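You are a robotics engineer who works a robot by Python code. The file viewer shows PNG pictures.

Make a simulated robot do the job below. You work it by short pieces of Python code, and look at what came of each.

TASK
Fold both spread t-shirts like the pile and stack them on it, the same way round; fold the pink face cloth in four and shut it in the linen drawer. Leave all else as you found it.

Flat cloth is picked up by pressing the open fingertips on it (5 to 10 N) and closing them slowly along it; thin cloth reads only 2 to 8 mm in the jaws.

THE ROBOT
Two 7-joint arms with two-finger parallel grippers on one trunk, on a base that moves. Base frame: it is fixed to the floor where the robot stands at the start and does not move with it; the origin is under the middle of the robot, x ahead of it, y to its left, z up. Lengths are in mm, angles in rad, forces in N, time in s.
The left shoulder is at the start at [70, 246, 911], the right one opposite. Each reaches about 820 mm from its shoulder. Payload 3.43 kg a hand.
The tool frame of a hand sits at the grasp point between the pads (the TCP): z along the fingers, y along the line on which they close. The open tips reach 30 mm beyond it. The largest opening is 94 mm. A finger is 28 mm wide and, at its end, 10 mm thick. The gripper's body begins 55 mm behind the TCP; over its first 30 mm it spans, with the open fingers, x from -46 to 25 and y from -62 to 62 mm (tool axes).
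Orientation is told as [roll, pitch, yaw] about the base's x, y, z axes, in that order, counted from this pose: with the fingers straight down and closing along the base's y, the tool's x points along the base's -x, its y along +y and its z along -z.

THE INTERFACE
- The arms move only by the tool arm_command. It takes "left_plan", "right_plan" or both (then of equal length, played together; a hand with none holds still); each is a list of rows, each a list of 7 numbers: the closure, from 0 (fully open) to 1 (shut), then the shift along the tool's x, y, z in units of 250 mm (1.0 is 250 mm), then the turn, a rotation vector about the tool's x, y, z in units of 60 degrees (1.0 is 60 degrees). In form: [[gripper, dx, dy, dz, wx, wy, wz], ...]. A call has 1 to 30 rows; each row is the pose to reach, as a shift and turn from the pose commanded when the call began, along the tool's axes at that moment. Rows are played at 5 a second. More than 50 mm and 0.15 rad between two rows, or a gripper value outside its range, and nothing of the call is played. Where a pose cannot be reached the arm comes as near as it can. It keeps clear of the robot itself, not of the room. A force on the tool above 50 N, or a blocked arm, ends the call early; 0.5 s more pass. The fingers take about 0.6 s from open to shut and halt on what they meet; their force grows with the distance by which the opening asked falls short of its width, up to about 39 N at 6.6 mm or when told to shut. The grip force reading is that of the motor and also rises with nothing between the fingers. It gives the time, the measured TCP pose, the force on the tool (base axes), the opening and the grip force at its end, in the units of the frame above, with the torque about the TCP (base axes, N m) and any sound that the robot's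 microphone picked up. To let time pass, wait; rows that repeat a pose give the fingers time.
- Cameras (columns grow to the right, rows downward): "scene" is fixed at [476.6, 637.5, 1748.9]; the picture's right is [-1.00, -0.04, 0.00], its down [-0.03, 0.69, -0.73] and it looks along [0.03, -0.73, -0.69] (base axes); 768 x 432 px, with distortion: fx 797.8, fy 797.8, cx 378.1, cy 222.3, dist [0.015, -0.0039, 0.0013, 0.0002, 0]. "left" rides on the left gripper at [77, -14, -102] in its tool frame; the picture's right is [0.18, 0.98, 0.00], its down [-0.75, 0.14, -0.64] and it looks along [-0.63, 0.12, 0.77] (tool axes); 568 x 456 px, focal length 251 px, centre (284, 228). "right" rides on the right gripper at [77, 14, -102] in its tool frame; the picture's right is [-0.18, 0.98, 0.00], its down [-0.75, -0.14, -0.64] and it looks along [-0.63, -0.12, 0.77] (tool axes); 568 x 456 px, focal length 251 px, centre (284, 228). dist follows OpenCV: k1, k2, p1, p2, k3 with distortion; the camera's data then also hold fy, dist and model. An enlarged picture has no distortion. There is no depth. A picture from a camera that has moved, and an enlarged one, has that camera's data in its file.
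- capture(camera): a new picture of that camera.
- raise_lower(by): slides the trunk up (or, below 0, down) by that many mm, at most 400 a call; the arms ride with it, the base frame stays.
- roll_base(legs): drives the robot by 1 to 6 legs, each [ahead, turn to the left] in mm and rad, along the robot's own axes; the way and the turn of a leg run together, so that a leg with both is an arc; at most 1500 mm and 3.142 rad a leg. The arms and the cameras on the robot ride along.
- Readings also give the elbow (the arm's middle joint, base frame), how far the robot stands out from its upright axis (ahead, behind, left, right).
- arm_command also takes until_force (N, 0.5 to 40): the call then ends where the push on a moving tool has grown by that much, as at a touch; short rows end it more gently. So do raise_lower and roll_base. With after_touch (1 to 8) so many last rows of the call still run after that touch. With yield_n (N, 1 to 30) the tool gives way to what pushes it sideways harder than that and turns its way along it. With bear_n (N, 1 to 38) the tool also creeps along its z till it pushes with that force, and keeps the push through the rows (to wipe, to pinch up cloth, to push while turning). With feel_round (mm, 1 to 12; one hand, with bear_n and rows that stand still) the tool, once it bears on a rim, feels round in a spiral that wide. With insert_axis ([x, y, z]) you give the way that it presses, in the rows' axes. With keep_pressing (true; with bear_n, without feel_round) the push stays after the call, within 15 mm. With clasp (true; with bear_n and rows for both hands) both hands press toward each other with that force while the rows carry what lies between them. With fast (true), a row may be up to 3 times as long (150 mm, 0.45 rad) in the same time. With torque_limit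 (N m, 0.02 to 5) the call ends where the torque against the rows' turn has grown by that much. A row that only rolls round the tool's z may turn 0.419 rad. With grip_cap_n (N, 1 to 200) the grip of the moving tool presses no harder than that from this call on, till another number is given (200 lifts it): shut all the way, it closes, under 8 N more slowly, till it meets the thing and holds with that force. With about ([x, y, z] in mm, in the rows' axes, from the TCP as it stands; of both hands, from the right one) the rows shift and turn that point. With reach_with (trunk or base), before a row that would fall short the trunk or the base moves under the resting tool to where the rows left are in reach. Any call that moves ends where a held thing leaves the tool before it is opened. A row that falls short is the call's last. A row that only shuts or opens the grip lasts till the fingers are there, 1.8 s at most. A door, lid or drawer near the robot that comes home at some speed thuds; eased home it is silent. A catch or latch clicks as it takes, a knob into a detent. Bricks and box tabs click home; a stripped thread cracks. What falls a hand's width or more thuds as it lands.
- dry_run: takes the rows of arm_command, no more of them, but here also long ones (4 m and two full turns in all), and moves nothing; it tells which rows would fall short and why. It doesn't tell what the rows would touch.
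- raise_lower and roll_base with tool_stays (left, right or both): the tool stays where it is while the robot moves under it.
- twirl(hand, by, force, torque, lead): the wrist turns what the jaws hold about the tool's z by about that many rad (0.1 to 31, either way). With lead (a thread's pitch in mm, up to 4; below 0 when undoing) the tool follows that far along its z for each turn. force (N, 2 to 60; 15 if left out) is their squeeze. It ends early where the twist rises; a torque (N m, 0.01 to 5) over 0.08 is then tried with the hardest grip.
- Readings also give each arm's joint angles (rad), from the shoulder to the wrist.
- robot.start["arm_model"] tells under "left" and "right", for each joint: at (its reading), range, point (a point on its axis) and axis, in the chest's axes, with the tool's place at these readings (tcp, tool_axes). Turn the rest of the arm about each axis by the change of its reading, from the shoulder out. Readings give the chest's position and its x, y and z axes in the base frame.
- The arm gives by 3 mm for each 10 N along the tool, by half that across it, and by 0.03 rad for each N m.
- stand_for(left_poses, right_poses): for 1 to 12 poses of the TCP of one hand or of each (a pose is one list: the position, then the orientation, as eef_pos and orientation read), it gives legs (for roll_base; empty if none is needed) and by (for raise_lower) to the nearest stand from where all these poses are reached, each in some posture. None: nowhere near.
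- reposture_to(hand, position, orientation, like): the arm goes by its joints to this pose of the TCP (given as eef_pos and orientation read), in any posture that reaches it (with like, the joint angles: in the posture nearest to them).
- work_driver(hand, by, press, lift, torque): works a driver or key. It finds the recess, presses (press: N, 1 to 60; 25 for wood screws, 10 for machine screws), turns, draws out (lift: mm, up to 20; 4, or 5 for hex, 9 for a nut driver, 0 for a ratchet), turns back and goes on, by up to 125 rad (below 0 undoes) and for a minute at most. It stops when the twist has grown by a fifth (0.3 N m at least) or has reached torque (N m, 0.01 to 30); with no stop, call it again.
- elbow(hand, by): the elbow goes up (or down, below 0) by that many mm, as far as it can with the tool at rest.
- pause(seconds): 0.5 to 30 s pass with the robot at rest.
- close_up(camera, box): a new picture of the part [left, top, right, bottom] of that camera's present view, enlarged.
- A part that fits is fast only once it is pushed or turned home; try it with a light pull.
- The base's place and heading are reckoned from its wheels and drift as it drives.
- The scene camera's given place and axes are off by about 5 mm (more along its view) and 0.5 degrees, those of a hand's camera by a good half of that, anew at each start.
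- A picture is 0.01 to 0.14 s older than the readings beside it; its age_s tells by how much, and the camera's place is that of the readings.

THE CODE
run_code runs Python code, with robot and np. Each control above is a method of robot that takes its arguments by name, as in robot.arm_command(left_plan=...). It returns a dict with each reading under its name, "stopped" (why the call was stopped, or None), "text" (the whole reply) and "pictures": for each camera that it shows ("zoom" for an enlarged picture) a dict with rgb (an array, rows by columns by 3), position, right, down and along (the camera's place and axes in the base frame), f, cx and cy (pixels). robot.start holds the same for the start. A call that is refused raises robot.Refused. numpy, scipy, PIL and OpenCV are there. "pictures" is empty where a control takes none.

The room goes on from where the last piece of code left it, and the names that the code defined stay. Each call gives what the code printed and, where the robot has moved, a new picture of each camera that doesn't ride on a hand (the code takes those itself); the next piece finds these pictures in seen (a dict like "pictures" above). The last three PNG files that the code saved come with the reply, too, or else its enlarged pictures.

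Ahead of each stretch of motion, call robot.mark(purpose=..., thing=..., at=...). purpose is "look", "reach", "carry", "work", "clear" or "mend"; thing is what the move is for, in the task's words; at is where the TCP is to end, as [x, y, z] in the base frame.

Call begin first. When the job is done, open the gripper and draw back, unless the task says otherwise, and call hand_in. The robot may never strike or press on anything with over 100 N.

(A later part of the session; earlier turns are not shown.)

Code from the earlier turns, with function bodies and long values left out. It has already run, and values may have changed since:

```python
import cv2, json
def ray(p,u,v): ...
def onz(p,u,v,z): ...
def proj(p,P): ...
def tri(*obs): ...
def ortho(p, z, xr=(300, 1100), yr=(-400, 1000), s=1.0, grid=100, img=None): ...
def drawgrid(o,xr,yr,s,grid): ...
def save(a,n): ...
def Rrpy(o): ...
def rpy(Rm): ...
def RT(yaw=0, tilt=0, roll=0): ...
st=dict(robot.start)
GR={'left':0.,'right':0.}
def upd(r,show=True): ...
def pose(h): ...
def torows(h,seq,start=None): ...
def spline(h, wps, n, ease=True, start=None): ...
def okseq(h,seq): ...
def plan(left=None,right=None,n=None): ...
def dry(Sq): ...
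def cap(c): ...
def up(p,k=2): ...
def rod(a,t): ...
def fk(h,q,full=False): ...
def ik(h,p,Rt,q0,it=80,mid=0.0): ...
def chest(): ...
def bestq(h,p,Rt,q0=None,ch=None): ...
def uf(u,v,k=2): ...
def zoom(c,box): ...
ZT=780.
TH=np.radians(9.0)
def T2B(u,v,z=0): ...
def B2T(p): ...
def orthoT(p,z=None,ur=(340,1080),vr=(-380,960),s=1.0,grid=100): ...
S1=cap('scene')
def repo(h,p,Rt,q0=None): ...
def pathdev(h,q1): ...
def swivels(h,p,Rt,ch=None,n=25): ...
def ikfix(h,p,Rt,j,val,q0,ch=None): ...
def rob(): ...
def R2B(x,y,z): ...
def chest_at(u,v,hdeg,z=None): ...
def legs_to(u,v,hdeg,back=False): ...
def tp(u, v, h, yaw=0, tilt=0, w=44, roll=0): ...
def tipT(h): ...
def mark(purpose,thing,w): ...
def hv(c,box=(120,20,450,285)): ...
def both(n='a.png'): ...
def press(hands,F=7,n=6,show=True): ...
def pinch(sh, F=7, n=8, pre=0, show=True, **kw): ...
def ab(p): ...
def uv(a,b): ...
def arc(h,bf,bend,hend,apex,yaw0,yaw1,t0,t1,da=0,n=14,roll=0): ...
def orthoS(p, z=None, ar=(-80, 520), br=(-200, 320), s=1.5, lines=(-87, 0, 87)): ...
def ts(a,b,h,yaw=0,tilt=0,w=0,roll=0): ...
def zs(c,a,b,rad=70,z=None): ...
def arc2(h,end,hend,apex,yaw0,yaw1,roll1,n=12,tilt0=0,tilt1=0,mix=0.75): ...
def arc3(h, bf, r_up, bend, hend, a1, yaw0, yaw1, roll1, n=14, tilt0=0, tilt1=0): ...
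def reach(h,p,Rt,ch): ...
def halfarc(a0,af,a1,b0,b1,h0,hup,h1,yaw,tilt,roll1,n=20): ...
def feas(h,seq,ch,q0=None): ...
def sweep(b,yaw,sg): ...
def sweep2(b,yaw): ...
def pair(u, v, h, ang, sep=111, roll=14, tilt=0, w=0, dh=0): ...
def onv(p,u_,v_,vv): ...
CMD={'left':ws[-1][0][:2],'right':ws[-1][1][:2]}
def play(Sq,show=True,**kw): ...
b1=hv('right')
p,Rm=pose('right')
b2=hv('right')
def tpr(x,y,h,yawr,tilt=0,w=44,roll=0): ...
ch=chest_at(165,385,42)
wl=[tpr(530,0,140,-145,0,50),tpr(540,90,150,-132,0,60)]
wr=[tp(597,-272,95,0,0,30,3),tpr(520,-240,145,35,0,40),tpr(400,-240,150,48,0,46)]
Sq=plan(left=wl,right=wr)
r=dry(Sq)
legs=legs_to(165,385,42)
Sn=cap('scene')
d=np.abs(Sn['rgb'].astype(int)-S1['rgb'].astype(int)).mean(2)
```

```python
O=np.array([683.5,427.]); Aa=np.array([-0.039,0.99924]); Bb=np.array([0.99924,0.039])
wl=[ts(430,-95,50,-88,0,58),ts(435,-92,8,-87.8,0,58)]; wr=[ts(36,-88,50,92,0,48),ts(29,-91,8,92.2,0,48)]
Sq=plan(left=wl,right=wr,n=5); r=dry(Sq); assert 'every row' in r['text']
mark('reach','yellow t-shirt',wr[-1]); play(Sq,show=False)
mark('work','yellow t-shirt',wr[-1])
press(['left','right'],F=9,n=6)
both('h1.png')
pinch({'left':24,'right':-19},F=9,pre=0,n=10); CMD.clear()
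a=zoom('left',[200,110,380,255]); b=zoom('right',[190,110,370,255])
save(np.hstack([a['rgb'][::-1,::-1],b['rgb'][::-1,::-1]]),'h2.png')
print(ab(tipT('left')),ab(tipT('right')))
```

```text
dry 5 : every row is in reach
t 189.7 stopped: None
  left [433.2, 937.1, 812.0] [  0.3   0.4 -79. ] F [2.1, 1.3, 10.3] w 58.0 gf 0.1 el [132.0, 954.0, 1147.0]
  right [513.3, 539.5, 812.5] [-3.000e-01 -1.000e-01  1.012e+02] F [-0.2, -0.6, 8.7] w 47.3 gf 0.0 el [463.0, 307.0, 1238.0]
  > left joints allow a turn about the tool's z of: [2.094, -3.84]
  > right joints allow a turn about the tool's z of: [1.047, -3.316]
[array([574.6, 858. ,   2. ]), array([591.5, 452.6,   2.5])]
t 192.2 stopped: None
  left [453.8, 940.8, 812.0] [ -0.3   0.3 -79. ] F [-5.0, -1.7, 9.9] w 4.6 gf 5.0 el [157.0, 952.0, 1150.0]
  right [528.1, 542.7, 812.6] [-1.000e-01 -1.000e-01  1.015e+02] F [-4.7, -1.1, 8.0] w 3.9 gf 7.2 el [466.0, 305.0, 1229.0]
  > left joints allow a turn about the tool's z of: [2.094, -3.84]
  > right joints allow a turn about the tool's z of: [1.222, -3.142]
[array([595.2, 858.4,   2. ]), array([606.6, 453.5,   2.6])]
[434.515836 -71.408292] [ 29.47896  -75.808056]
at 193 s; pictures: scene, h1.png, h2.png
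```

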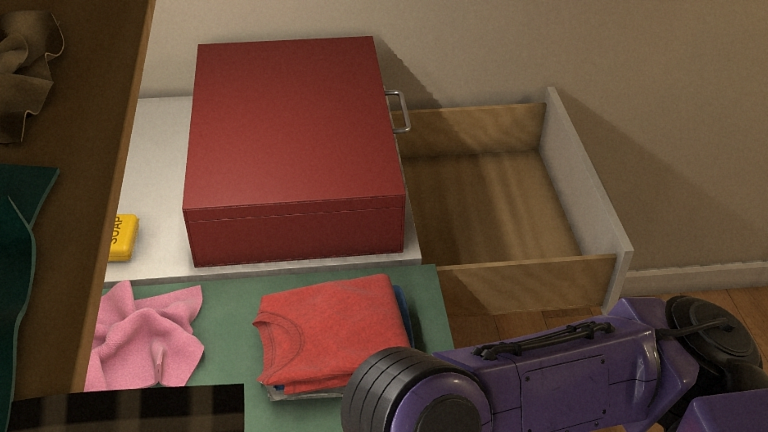

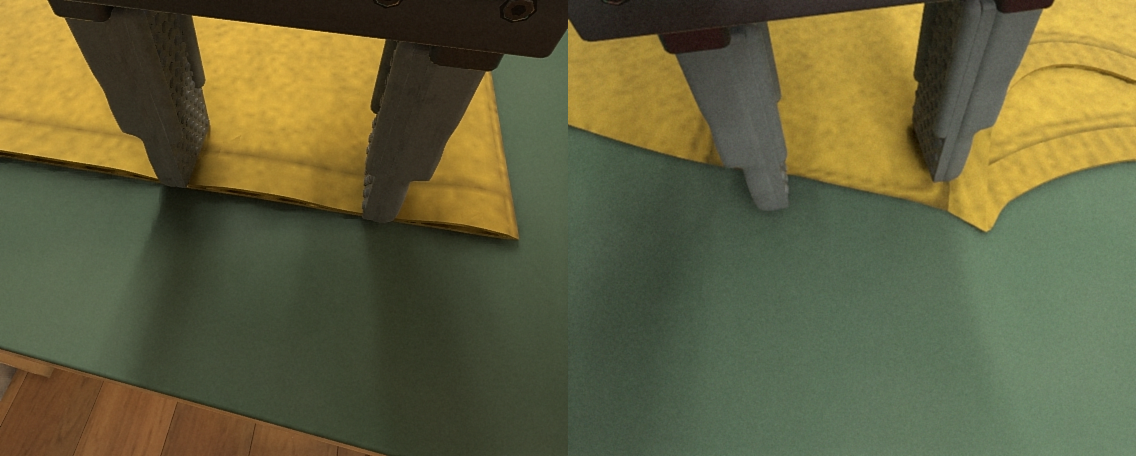

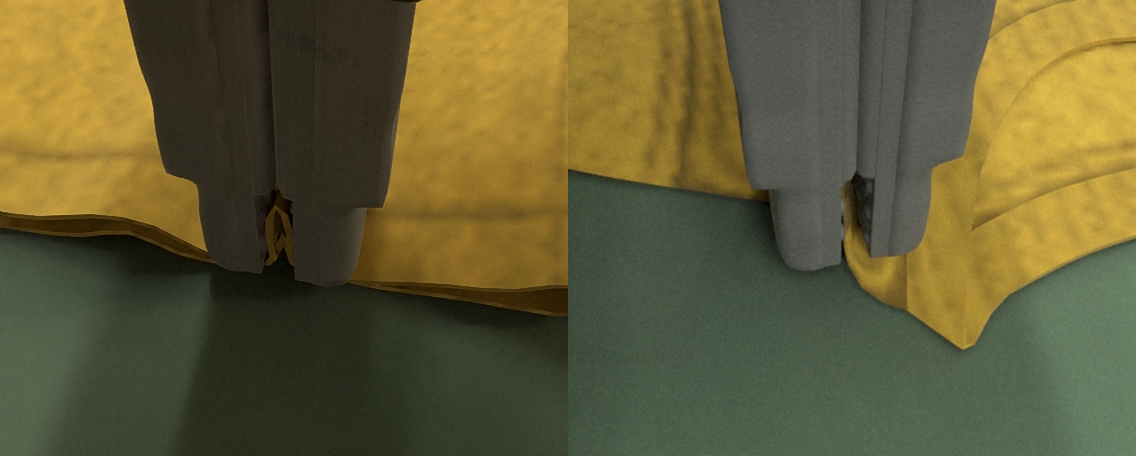

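```python
tl,tr=tipT('left'),tipT('right'); span=np.linalg.norm((tl-tr)[:2]); print(span)
def line(u,vm,h,ang=0,sp=None,roll=0,du=0):
    sp=span+6 if sp is None else sp; a=np.radians(ang); n=np.array([-np.sin(a),np.cos(a)])*sp/2
    return tp(u+n[0]-du,vm+n[1],h,ang-90,0,0,-roll),tp(u-n[0],vm-n[1],h,ang+90,0,0,roll)
ws=[line(601,656,45,1.7),line(590,654,170,1.5),line(520,630,280,1),line(465,520,335,0),line(448,342,338,0)]
Sq=plan(left=[w[0] for w in ws],right=[w[1] for w in ws],n=22); r=dry(Sq)
if 'every row' in r['text']:
    mark('work','yellow t-shirt',ws[-1][1])
    play({h:s[:7] for h,s in Sq.items()},show=False); print(B2T(st['right_elbow']),st['left_grip_width'],st['right_grip_width'])
    top=np.hstack([up(cap('left'),1),up(cap('right'),1)])
    play({h:s[7:] for h,s in Sq.items()})
    save(np.vstack([top,np.hstack([up(cap('left'),1),up(cap('right'),1)])]),'h1.png')
```

```text
405.06045227842225
dry 22 : every row is in reach
[ 463.65816825  178.66757684 1334.        ] 4.4 3.7
t 200.4 stopped: None
  left [357.7, 609.3, 1147.4] [  0.   0. -81.] F [0.7, -0.9, -0.8] w 4.4 gf 5.0 el [213.0, 906.0, 1277.0]
  right [421.9, 205.0, 1147.3] [ 0.   0.1 99.2] F [-0.1, 0.0, 0.4] w 3.9 gf 7.0 el [312.1, -86.0, 1210.0]
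  > left joints allow a turn about the tool's z of: [4.189, -2.967]
  > right joints allow a turn about the tool's z of: [2.443, -3.665]
at 200 s; pictures: scene, h1.png
```

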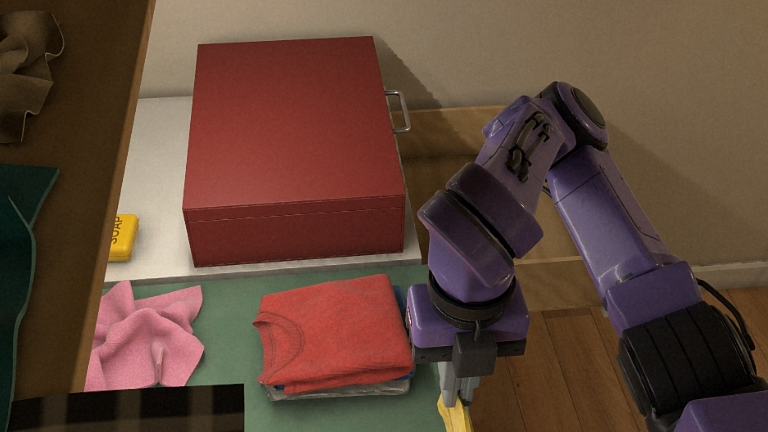

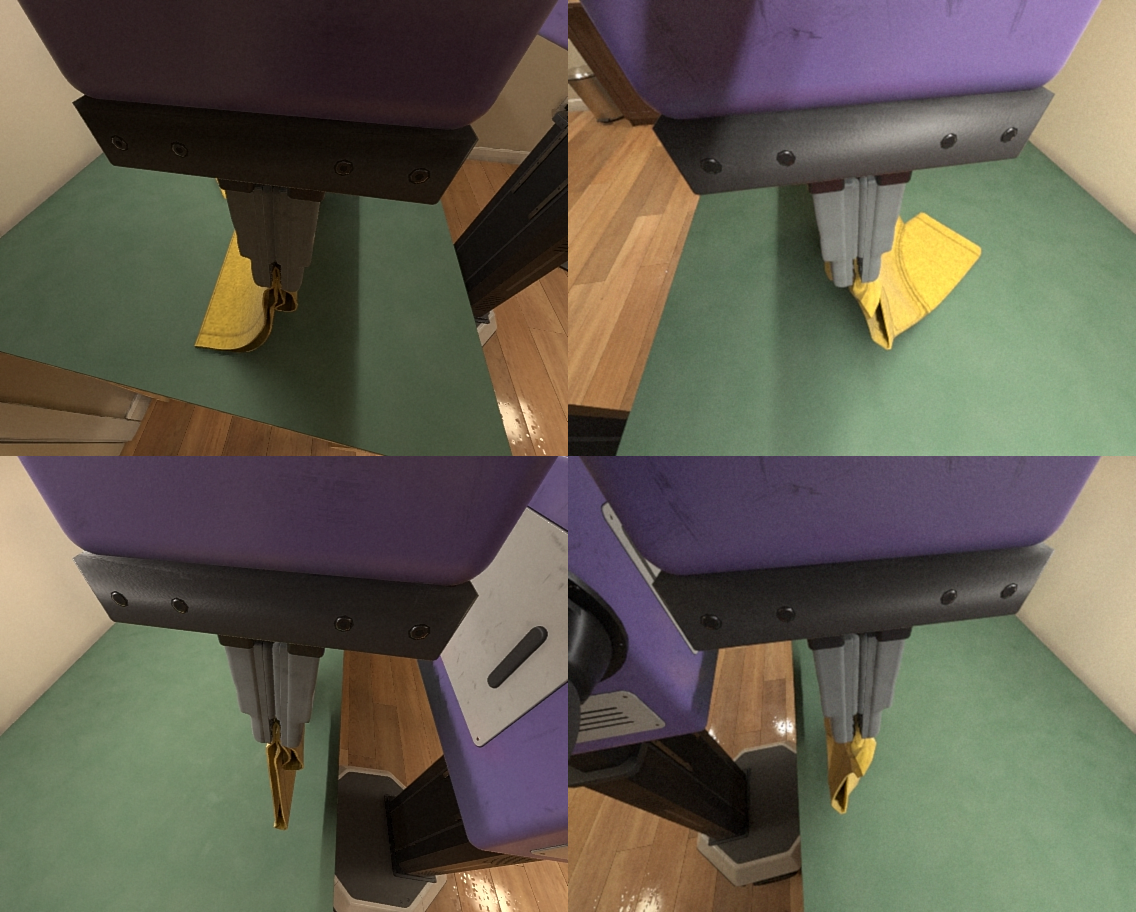

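```python
ws=[line(482,342,316),line(625,342,168,roll=3),line(728,342,55,roll=6),line(770,342,9,roll=8,sp=span+3)]
Sq=plan(left=[w[0] for w in ws],right=[w[1] for w in ws],n=16); r=dry(Sq)
if 'every row' in r['text']:
    mark('work','yellow t-shirt',ws[-1][1])
    play({h:s[:9] for h,s in Sq.items()},show=False)
    top=np.hstack([up(cap('left'),1),up(cap('right'),1)])
    play({h:s[9:] for h,s in Sq.items()})
    save(np.vstack([top,np.hstack([up(cap('left'),1),up(cap('right'),1)])]),'h1.png')
```

```text
dry 16 : every row is in reach
t 206.2 stopped: None
  left [679.1, 660.0, 820.3] [ -7.8  -0.3 -81.5] F [0.5, 0.4, -0.2] w 4.6 gf 5.4 el [387.0, 741.0, 1088.0]
  right [742.8, 257.8, 820.5] [ 8.  -0.2 99. ] F [-0.9, -0.6, 0.4] w 3.9 gf 6.9 el [495.0, 106.0, 1125.0]
  > left joints allow a turn about the tool's z of: [2.443, -3.665]
  > right joints allow a turn about the tool's z of: [4.363, -2.443]
at 206 s; pictures: scene, h1.png
```

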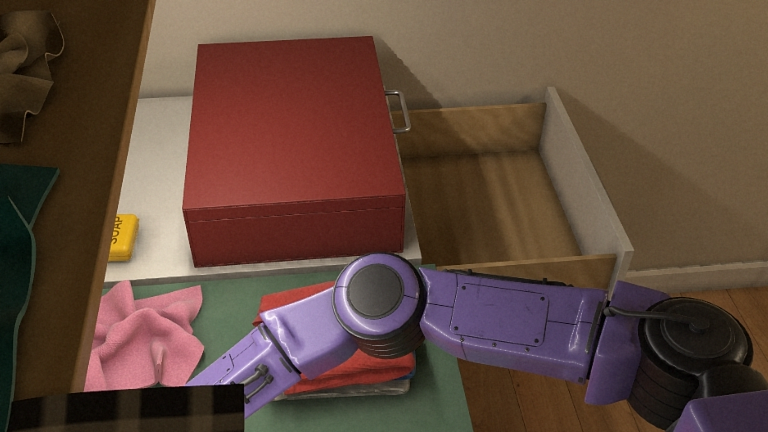

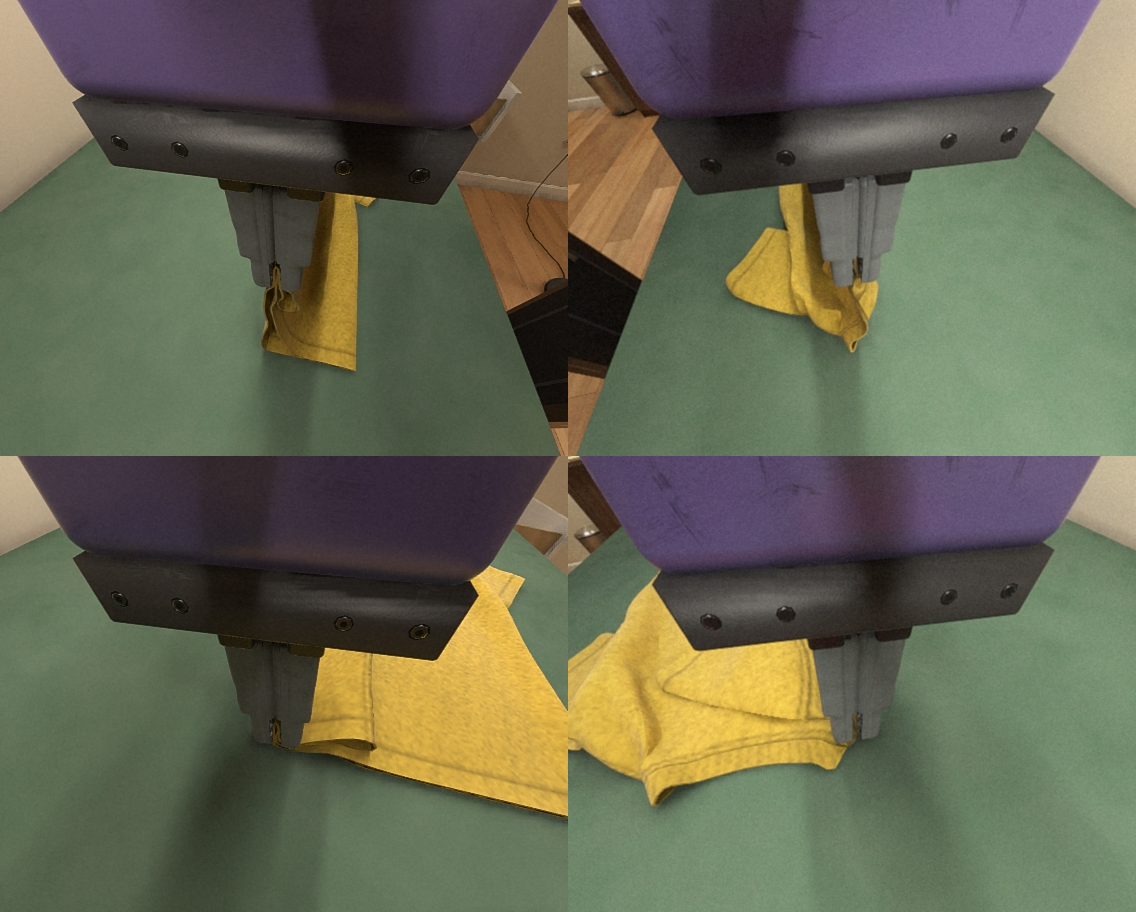

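```python
save(np.hstack([orthoT(cap('left'),z=ZT+3,ur=(400,850),vr=(60,620),s=1),orthoT(cap('right'),z=ZT+3,ur=(400,850),vr=(60,620),s=1)]),'h1.png')
z=zoom('right',[290,80,568,303]); save(cv2.resize(z['rgb'][::-1,::-1],None,fx=2,fy=2,interpolation=cv2.INTER_CUBIC),'h2.png')
```

```text
at 206 s; pictures: h1.png, h2.png
```

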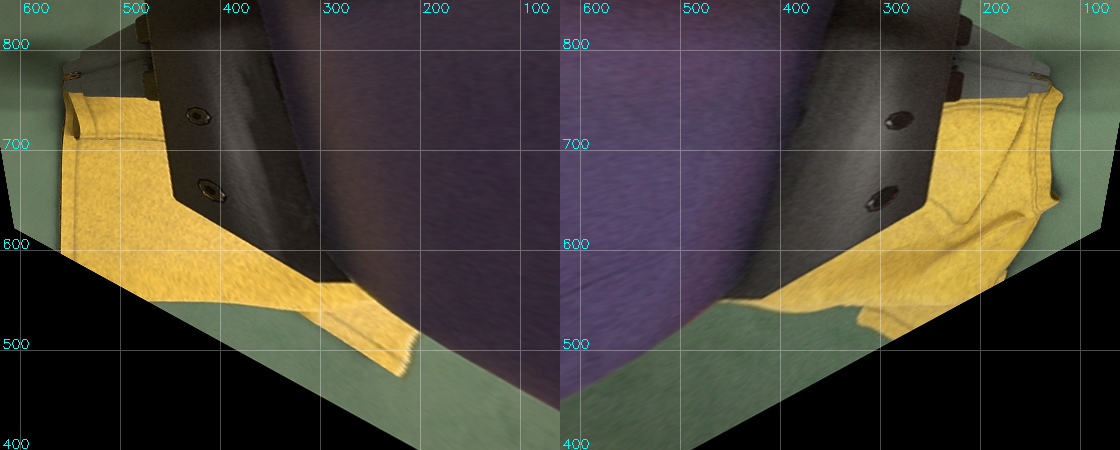

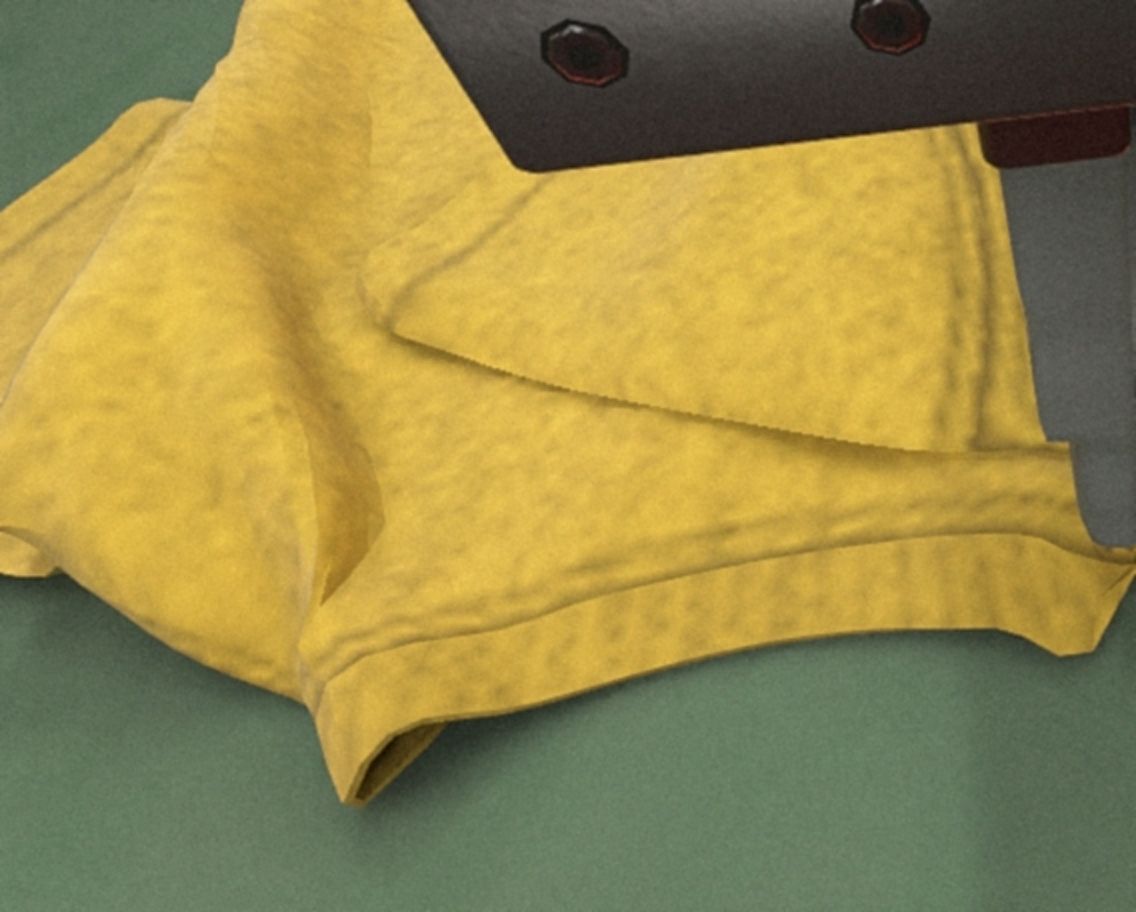

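```python
def lw(u,h,roll,w,sp=span+3,vm=342):
    return tp(u,vm+sp/2,h,-90,0,w,-roll),tp(u,vm-sp/2,h,90,0,w,roll)
ws=[lw(773,9,8,12),lw(780,9,5,22),lw(792,9,1,22),lw(804,10,-3,22),lw(812,22,-6,24),lw(800,55,-5,28)]
Sq={'left':[w[0] for w in ws],'right':[w[1] for w in ws]}
r=dry(Sq); assert 'every row' in r['text']
mark('clear','yellow t-shirt',ws[-1][1]); play(Sq,show=False)
wl=[tp(720,560,110,-90,0,30),tp(640,560,130,-90,0,30)]; wr=[tp(720,140,120,90,0,36),tp(590,160,150,85,0,38)]
Sq=plan(left=wl,right=wr); r=dry(Sq); assert 'every row' in r['text']
mark('reach','yellow t-shirt',wr[-1]); play(Sq)
save(np.hstack([orthoT(cap('left'),z=ZT+3,ur=(400,850),vr=(60,620),s=1,grid=50),orthoT(cap('right'),z=ZT+3,ur=(400,850),vr=(60,620),s=1,grid=50)]),'h1.png')
save(up(cap('right')),'h2.png')
```

```text
dry 6 : every row is in reach
dry 6 : every row is in reach
t 210.2 stopped: None
  left [545.4, 652.7, 938.8] [  0.2   0.2 -80.8] F [0.5, 0.2, -0.5] w 30.6 gf 0.0 el [304.0, 883.0, 1169.0]
  right [558.9, 250.0, 959.4] [-0.2 -0.4 94. ] F [0.9, -0.9, 0.5] w 36.7 gf 0.0 el [395.0, -41.0, 1200.0]
  > left joints allow a turn about the tool's z of: [3.491, -4.363]
  > right joints allow a turn about the tool's z of: [4.538, -3.142]
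at 210 s; pictures: scene, h1.png, h2.png
```

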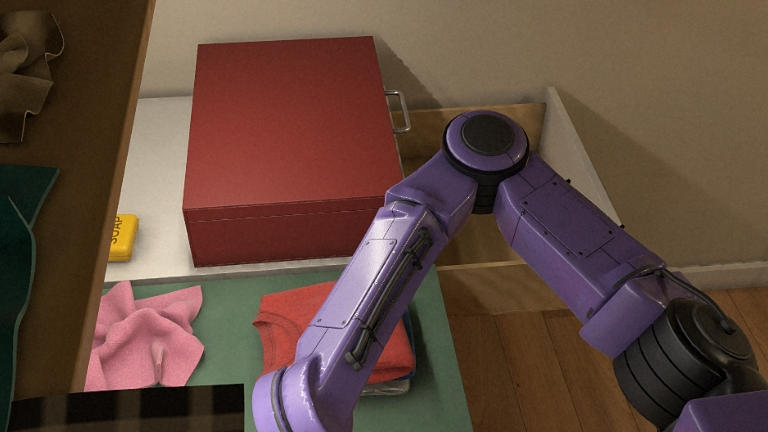

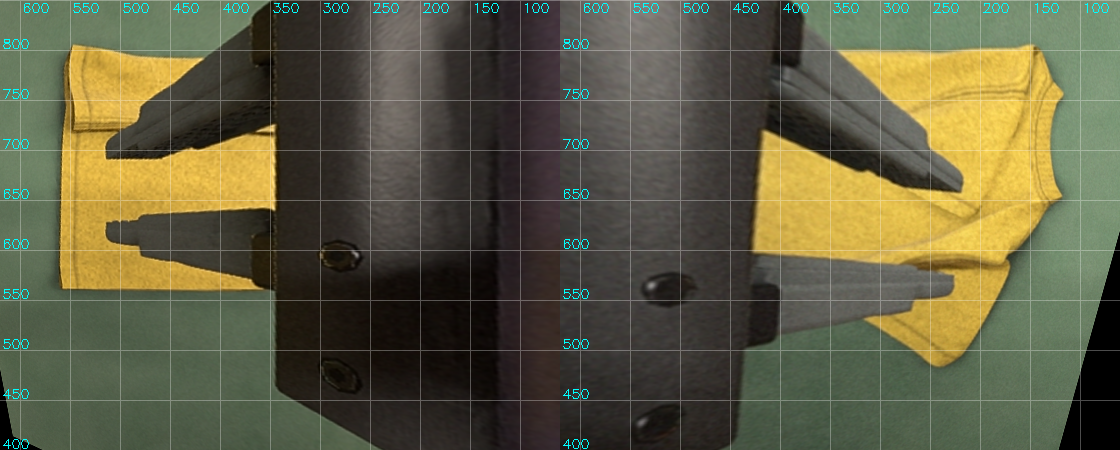

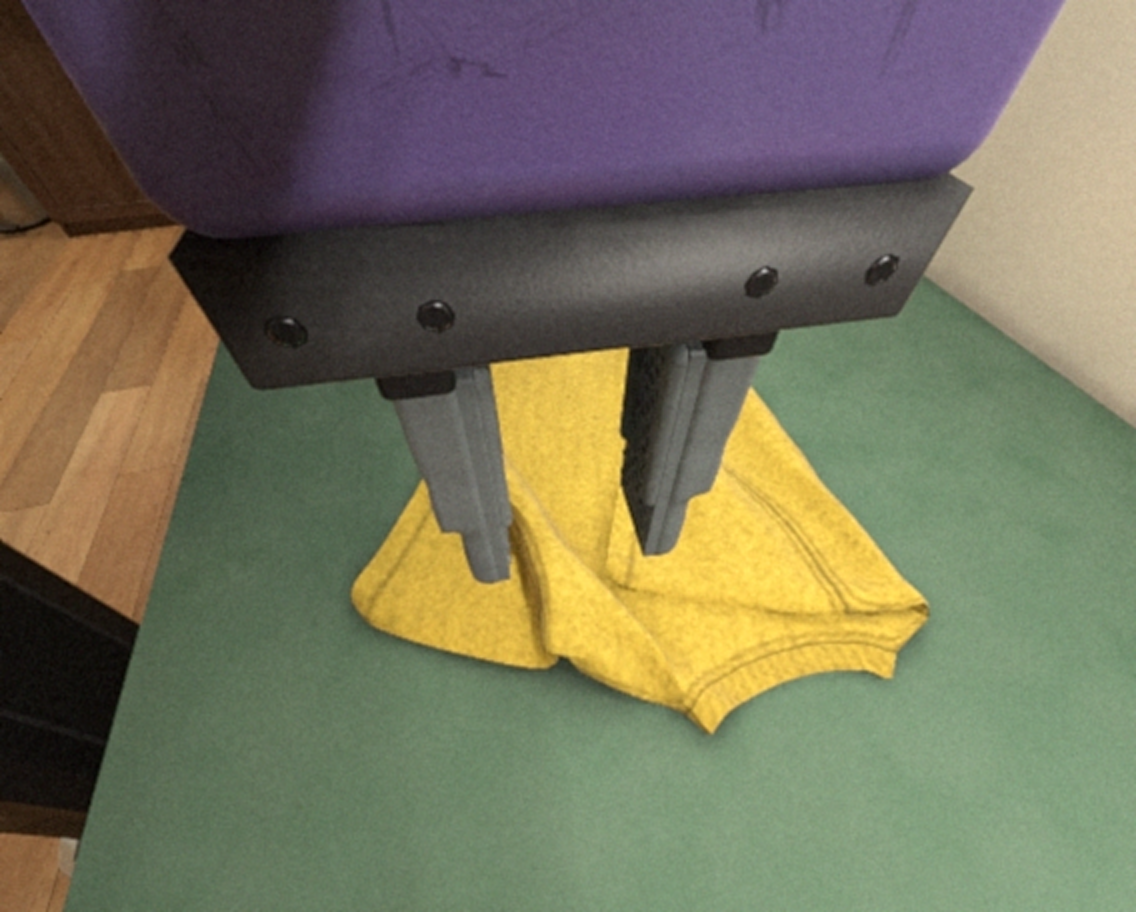

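```python
O=np.array([705.,117.]); Aa=np.array([0.,1.]); Bb=np.array([1.,0.])
wl=[tp(585,545,45,-90,0,29),tp(581,541,7,-90,0,29)]; wr=[tp(520,225,60,62,0,38),tp(510.5,235.5,8,57,0,38)]
Sq=plan(left=wl,right=wr,n=6); r=dry(Sq); assert 'every row' in r['text']
mark('reach','yellow t-shirt',wr[-1]); play(Sq,show=False)
both('h1.png')
mark('work','yellow t-shirt',wr[-1])
pinch({'left':11,'right':-13},F=8,pre=5,n=7); CMD.clear()
both('h2.png')
print(ab(tipT('left')),ab(tipT('right')))
```

```text
dry 6 : every row is in reach
t 215.1 stopped: None
  left [497.1, 626.7, 812.1] [ -0.5  -0.1 -81.3] F [-4.0, -1.6, 6.6] w 3.6 gf 12.4 el [306.0, 878.0, 1111.0]
  right [475.5, 307.6, 812.6] [ 0.3  0.3 66.3] F [-3.3, 1.6, 7.2] w 2.6 gf 39.4 el [453.0, 16.0, 1165.0]
  > left joints allow a turn about the tool's z of: [2.967, -2.967]
  > right joints allow a turn about the tool's z of: [2.269, -3.665]
[array([588.7, 541.2,   2.1]), array([517.6, 229.4,   2.6])]
[ 424.2 -116.3] [ 112.4 -187.4]
at 215 s; pictures: scene, h1.png, h2.png
```

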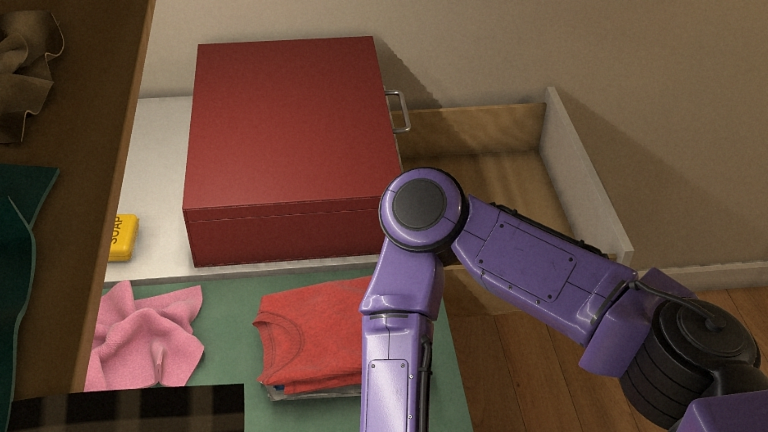

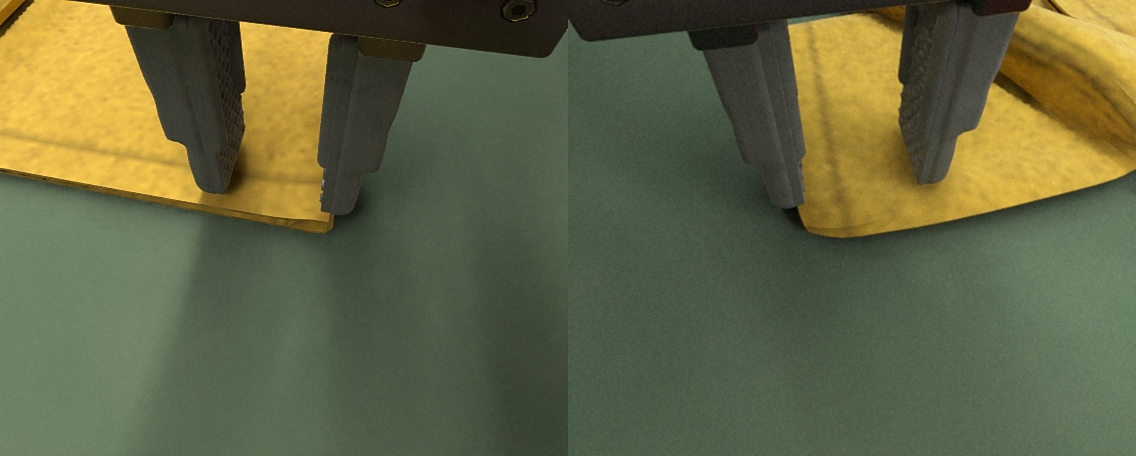

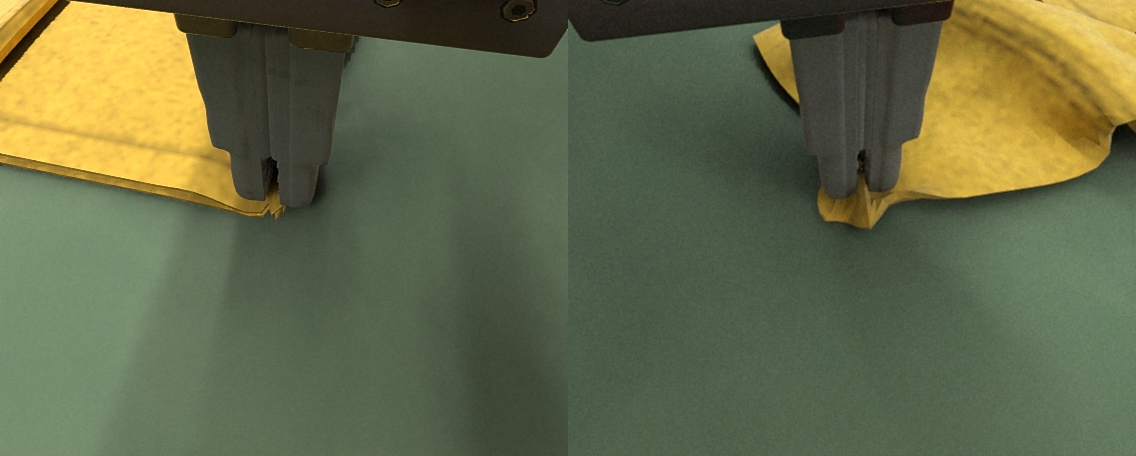

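```python
Sq=plan(right=[tp(505,229,9,57,0,0),tp(484,230,12,57,0,0)],n=3); r=dry(Sq); assert 'every row' in r['text']
play(Sq)
save(up(cap('right')),'h2.png')
save(orthoT(cap('right'),z=ZT+3,ur=(420,850),vr=(60,400),s=1.8,grid=50),'h1.png')
```

```text
dry 3 : every row is in reach
t 217.0 stopped: None
  left [498.1, 626.7, 812.1] [ -0.5  -0.1 -81.3] F [-4.1, -0.9, 7.3] w 3.6 gf 12.7 el [306.0, 878.0, 1111.0]
  right [444.1, 302.9, 818.7] [-0.2  0.  65.8] F [1.3, -0.3, -0.1] w 2.6 gf 39.5 el [448.0, 9.0, 1169.0]
  > right joints allow a turn about the tool's z of: [2.094, -3.84]
at 217 s; pictures: scene, h2.png, h1.png
```

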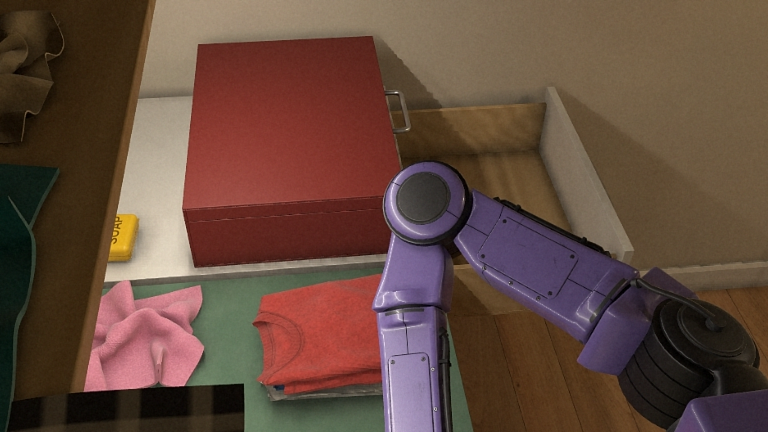

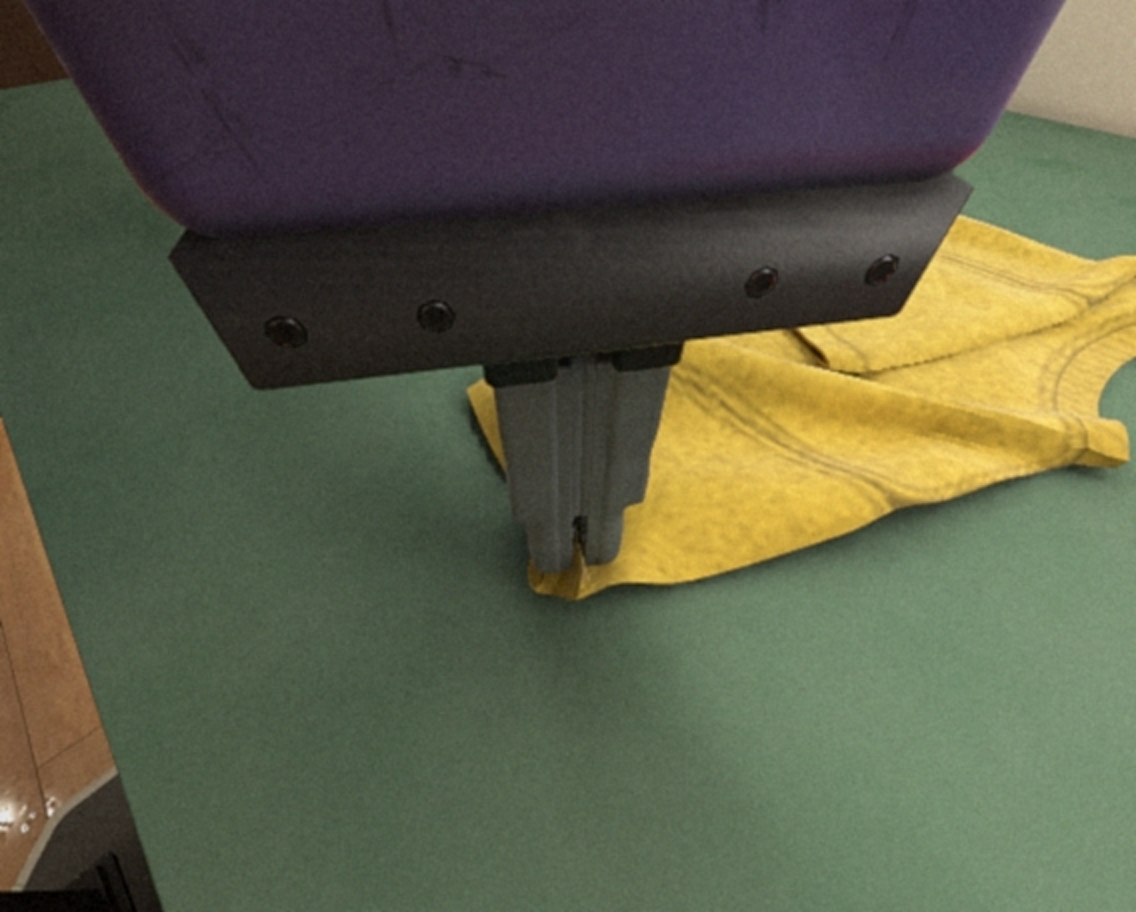

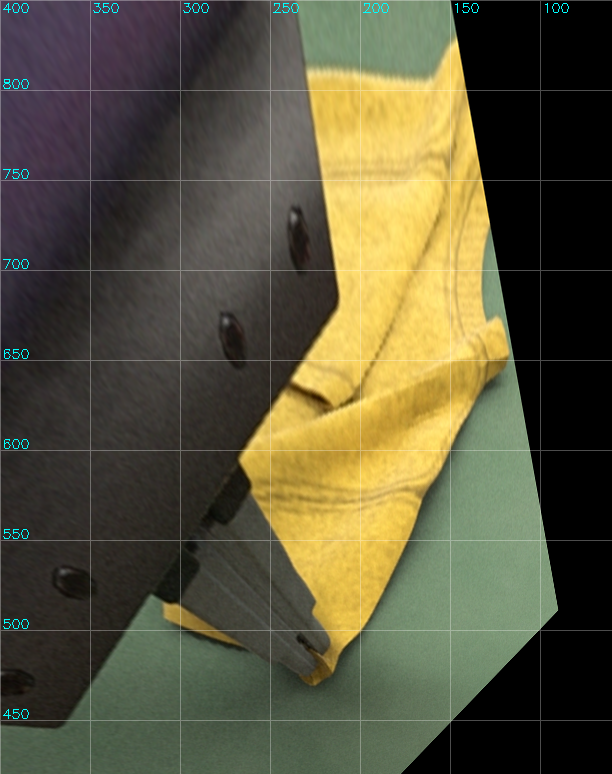

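```python
sr=arc3('right',-85,117,40,13,110,57,120,20); sl=arc3('left',-81,27,-48,9,427,-90,-90,-26)
sr=[tp(478,230,16,57,0,0)]+sr; sl=[ts(424,-117,4,-90,0,0)]+sl
Sq={'left':sl,'right':sr}
r=dry(Sq); print([okseq(h,s) for h,s in Sq.items()]); assert 'every row' in r['text']
mark('work','yellow t-shirt',sr[-1]); play(Sq)
save(np.hstack([up(cap('left'),1),up(cap('right'),1)]),'h1.png')
save(np.vstack([orthoS(cap('left'),z=ZT+6,br=(-200,150),lines=(-81,96)),orthoS(cap('right'),z=ZT+6,br=(-200,150),lines=(-83,96))]),'h2.png')
```

```text
dry 15 : every row is in reach
[True, True]
t 220.9 stopped: None
  left [577.8, 642.4, 817.4] [-25.5   0.  -80.9] F [1.6, -0.5, 0.1] w 3.2 gf 11.9 el [371.0, 789.0, 1100.0]
  right [708.8, 347.3, 824.9] [ 19.9   0.  128.9] F [-0.1, -0.5, 1.8] w 2.4 gf 39.3 el [503.0, 200.0, 1114.0]
  > left joints allow a turn about the tool's z of: [3.142, -4.014]
  > right joints allow a turn about the tool's z of: [4.363, -2.269]
at 223 s; pictures: scene, h1.png, h2.png
```

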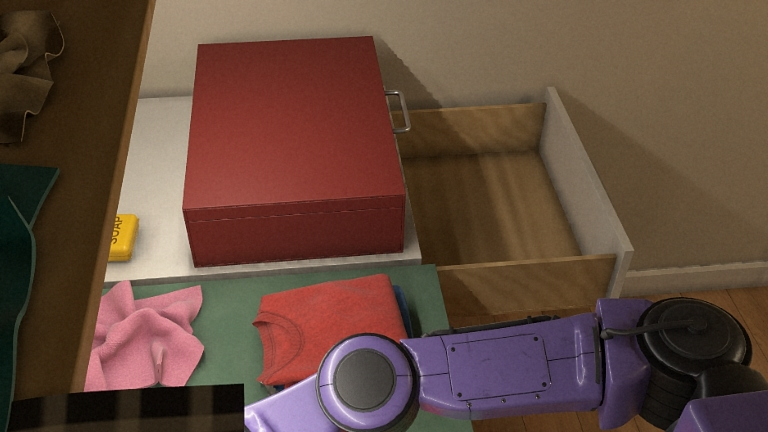

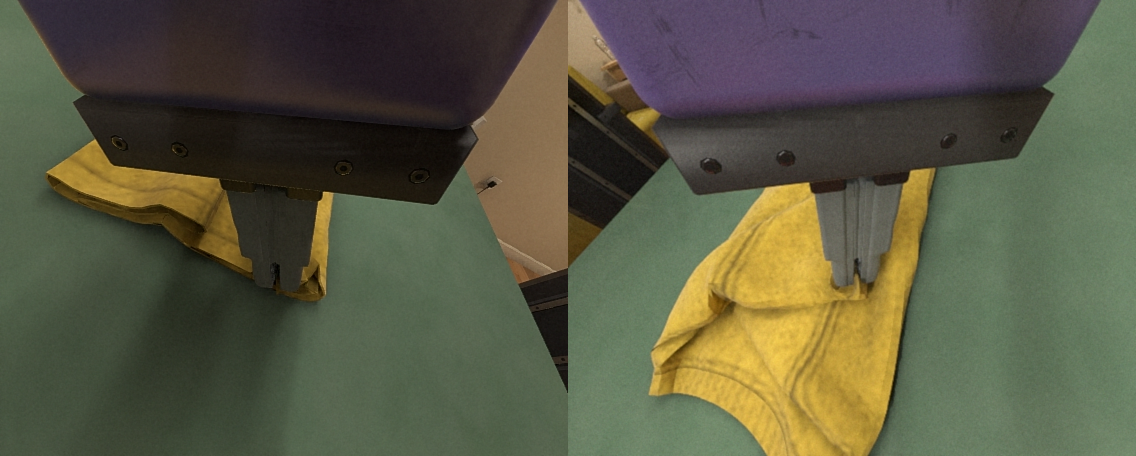

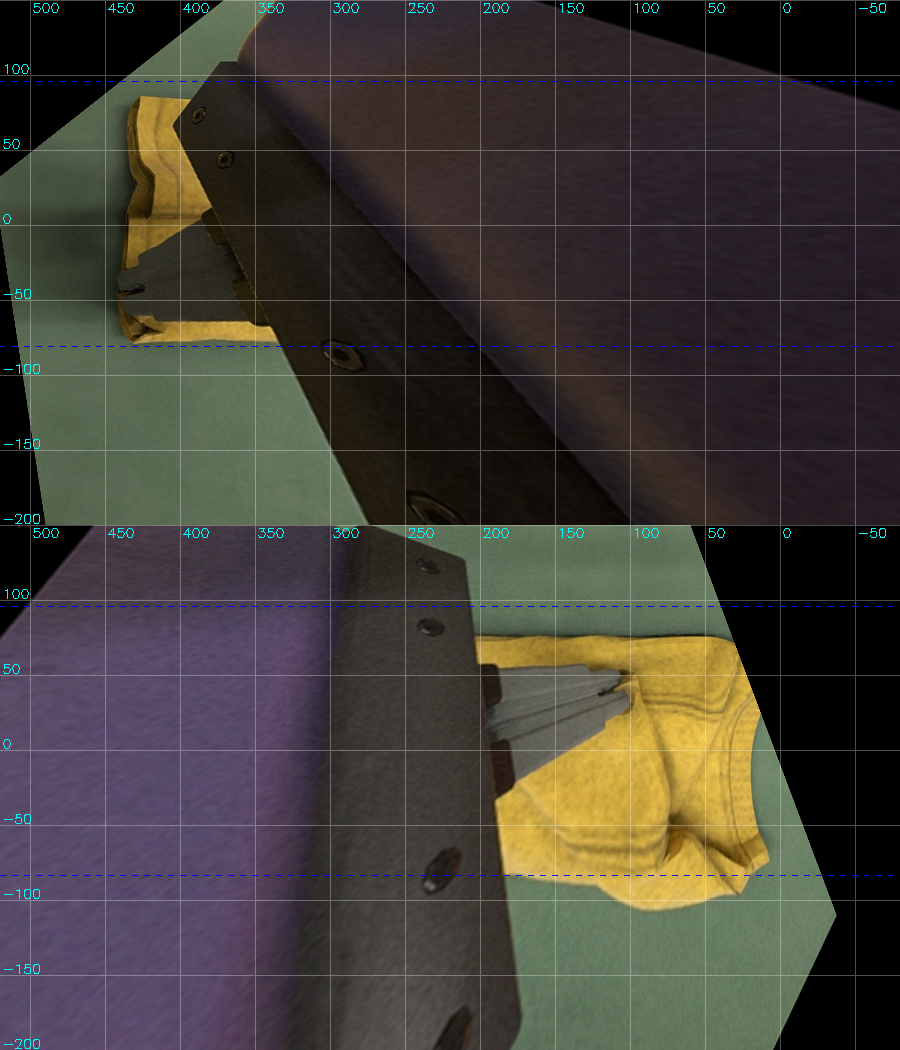

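```python
mark('mend','yellow t-shirt',ts(121,2,13,118,0,0,18))
wr=[ts(114,5,66,112,0,0,15),ts(119,-65,108,95,0,0,8),ts(122,-135,92,78,0,0,3),ts(123,-176,56,68,0,0,0)]
wl=[ts(427,-55,20,-90,0,0,-20),ts(427,-75,26,-90,0,0,-12),ts(426,-95,22,-90,0,0,-6),ts(426,-106,13,-90,0,0,0)]
Sq=plan(left=wl,right=wr,n=10); r=dry(Sq); assert 'every row' in r['text']
play(Sq)
save(up(cap('right')),'h1.png')
save(np.vstack([orthoS(cap('left'),z=ZT+4,br=(-200,150),lines=(-81,96)),orthoS(cap('right'),z=ZT+4,br=(-200,150),lines=(-83,96))]),'h2.png')
```

```text
dry 10 : every row is in reach
t 225.3 stopped: None
  left [506.8, 629.6, 823.7] [ -0.2   0.1 -80.9] F [0.9, -0.1, -0.2] w 3.2 gf 11.5 el [308.0, 878.0, 1119.0]
  right [484.3, 319.2, 866.4] [-0.1 -0.2 77. ] F [0.5, 0.1, 0.0] w 2.4 gf 39.2 el [449.0, 14.0, 1193.0]
  > left joints allow a turn about the tool's z of: [2.967, -4.363]
  > right joints allow a turn about the tool's z of: [2.443, -3.665]
at 225 s; pictures: scene, h1.png, h2.png
```

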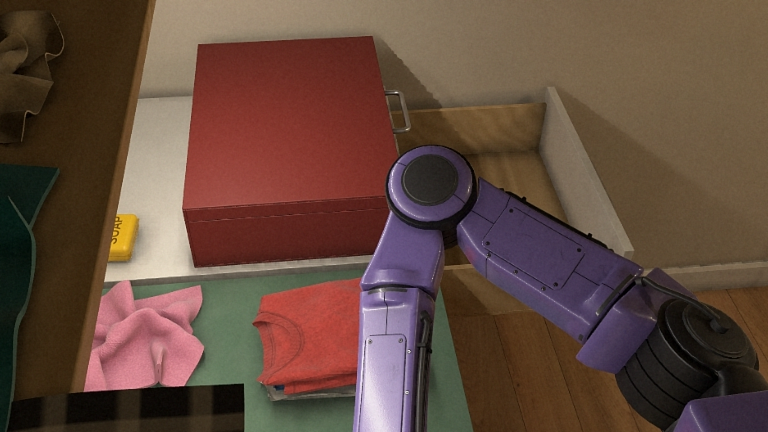

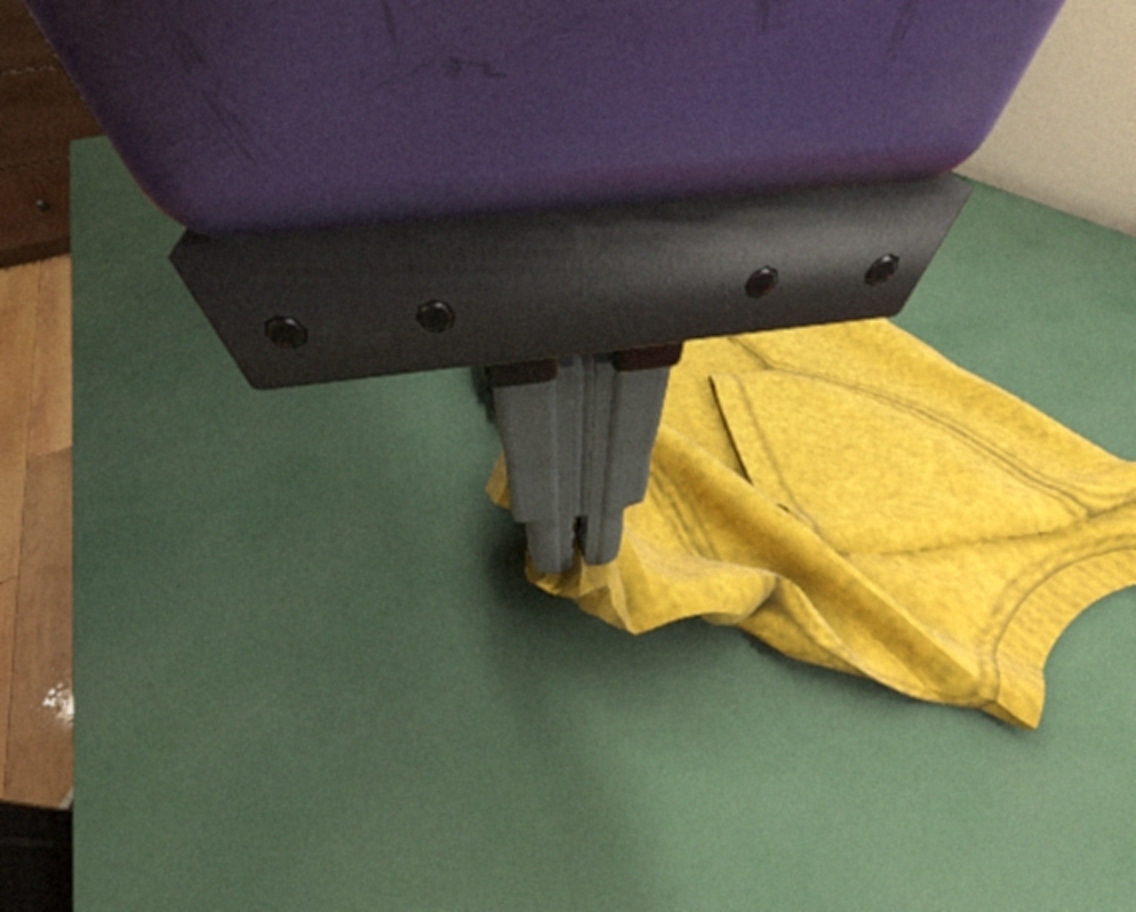

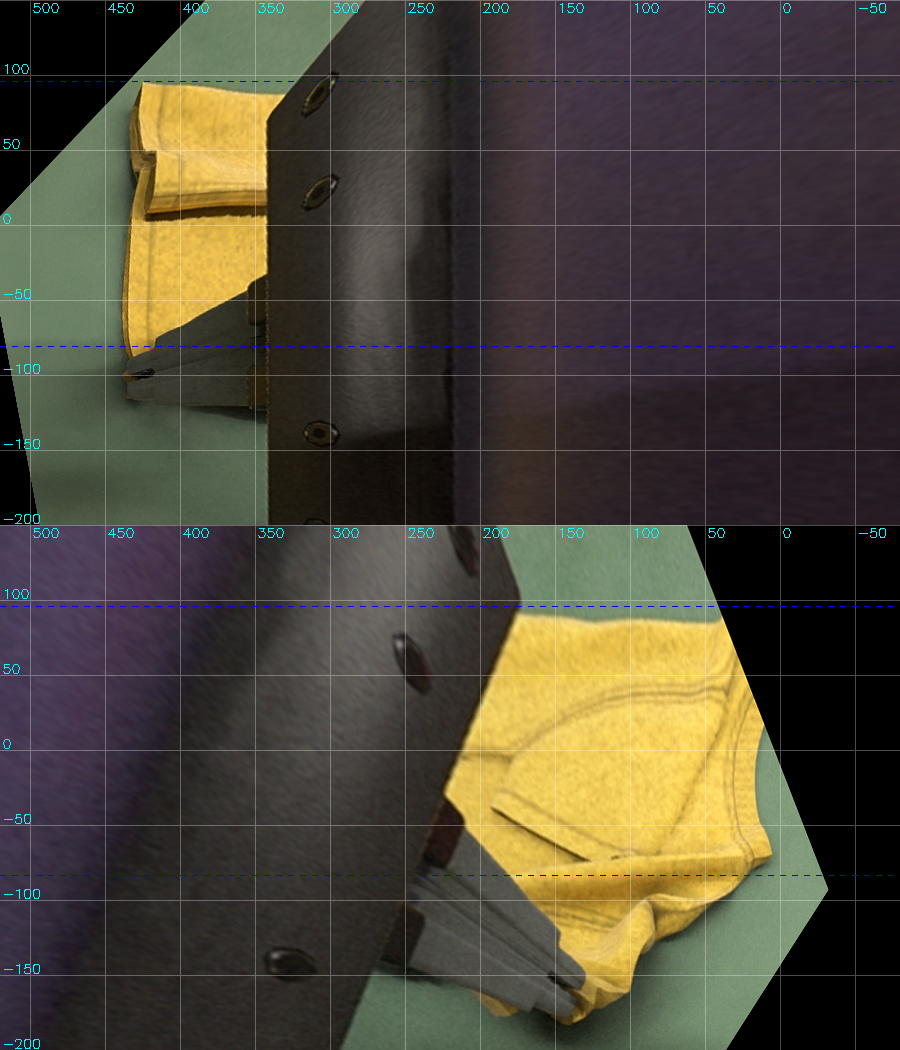

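```python
wr=[ts(124,-215,28,62,0,0,0),ts(128,-248,9,57,0,0,0)]
wl=[ts(427,-118,9,-90,0,0,0),ts(429,-128,6,-90,0,0,0)]
Sq=plan(left=wl,right=wr,n=4); r=dry(Sq); assert 'every row' in r['text']
play(Sq)
save(up(cap('right')),'h1.png')
save(np.vstack([orthoS(cap('left'),z=ZT+5,br=(-200,150),lines=(-81,96)),orthoS(cap('right'),z=ZT+5,br=(-280,150),lines=(-83,96))]),'h2.png')
```

```text
dry 4 : every row is in reach
t 226.8 stopped: None
  left [484.6, 630.0, 815.5] [ -0.2   0.1 -80.9] F [1.2, -1.1, 0.5] w 3.2 gf 11.1 el [299.0, 886.0, 1118.0]
  right [413.2, 313.0, 819.0] [-0.1  0.2 66.1] F [1.6, 0.1, 0.2] w 2.4 gf 38.7 el [458.0, 23.0, 1171.0]
  > left joints allow a turn about the tool's z of: [2.967, -2.967]
  > right joints allow a turn about the tool's z of: [1.92, -4.014]
at 227 s; pictures: scene, h1.png, h2.png
```

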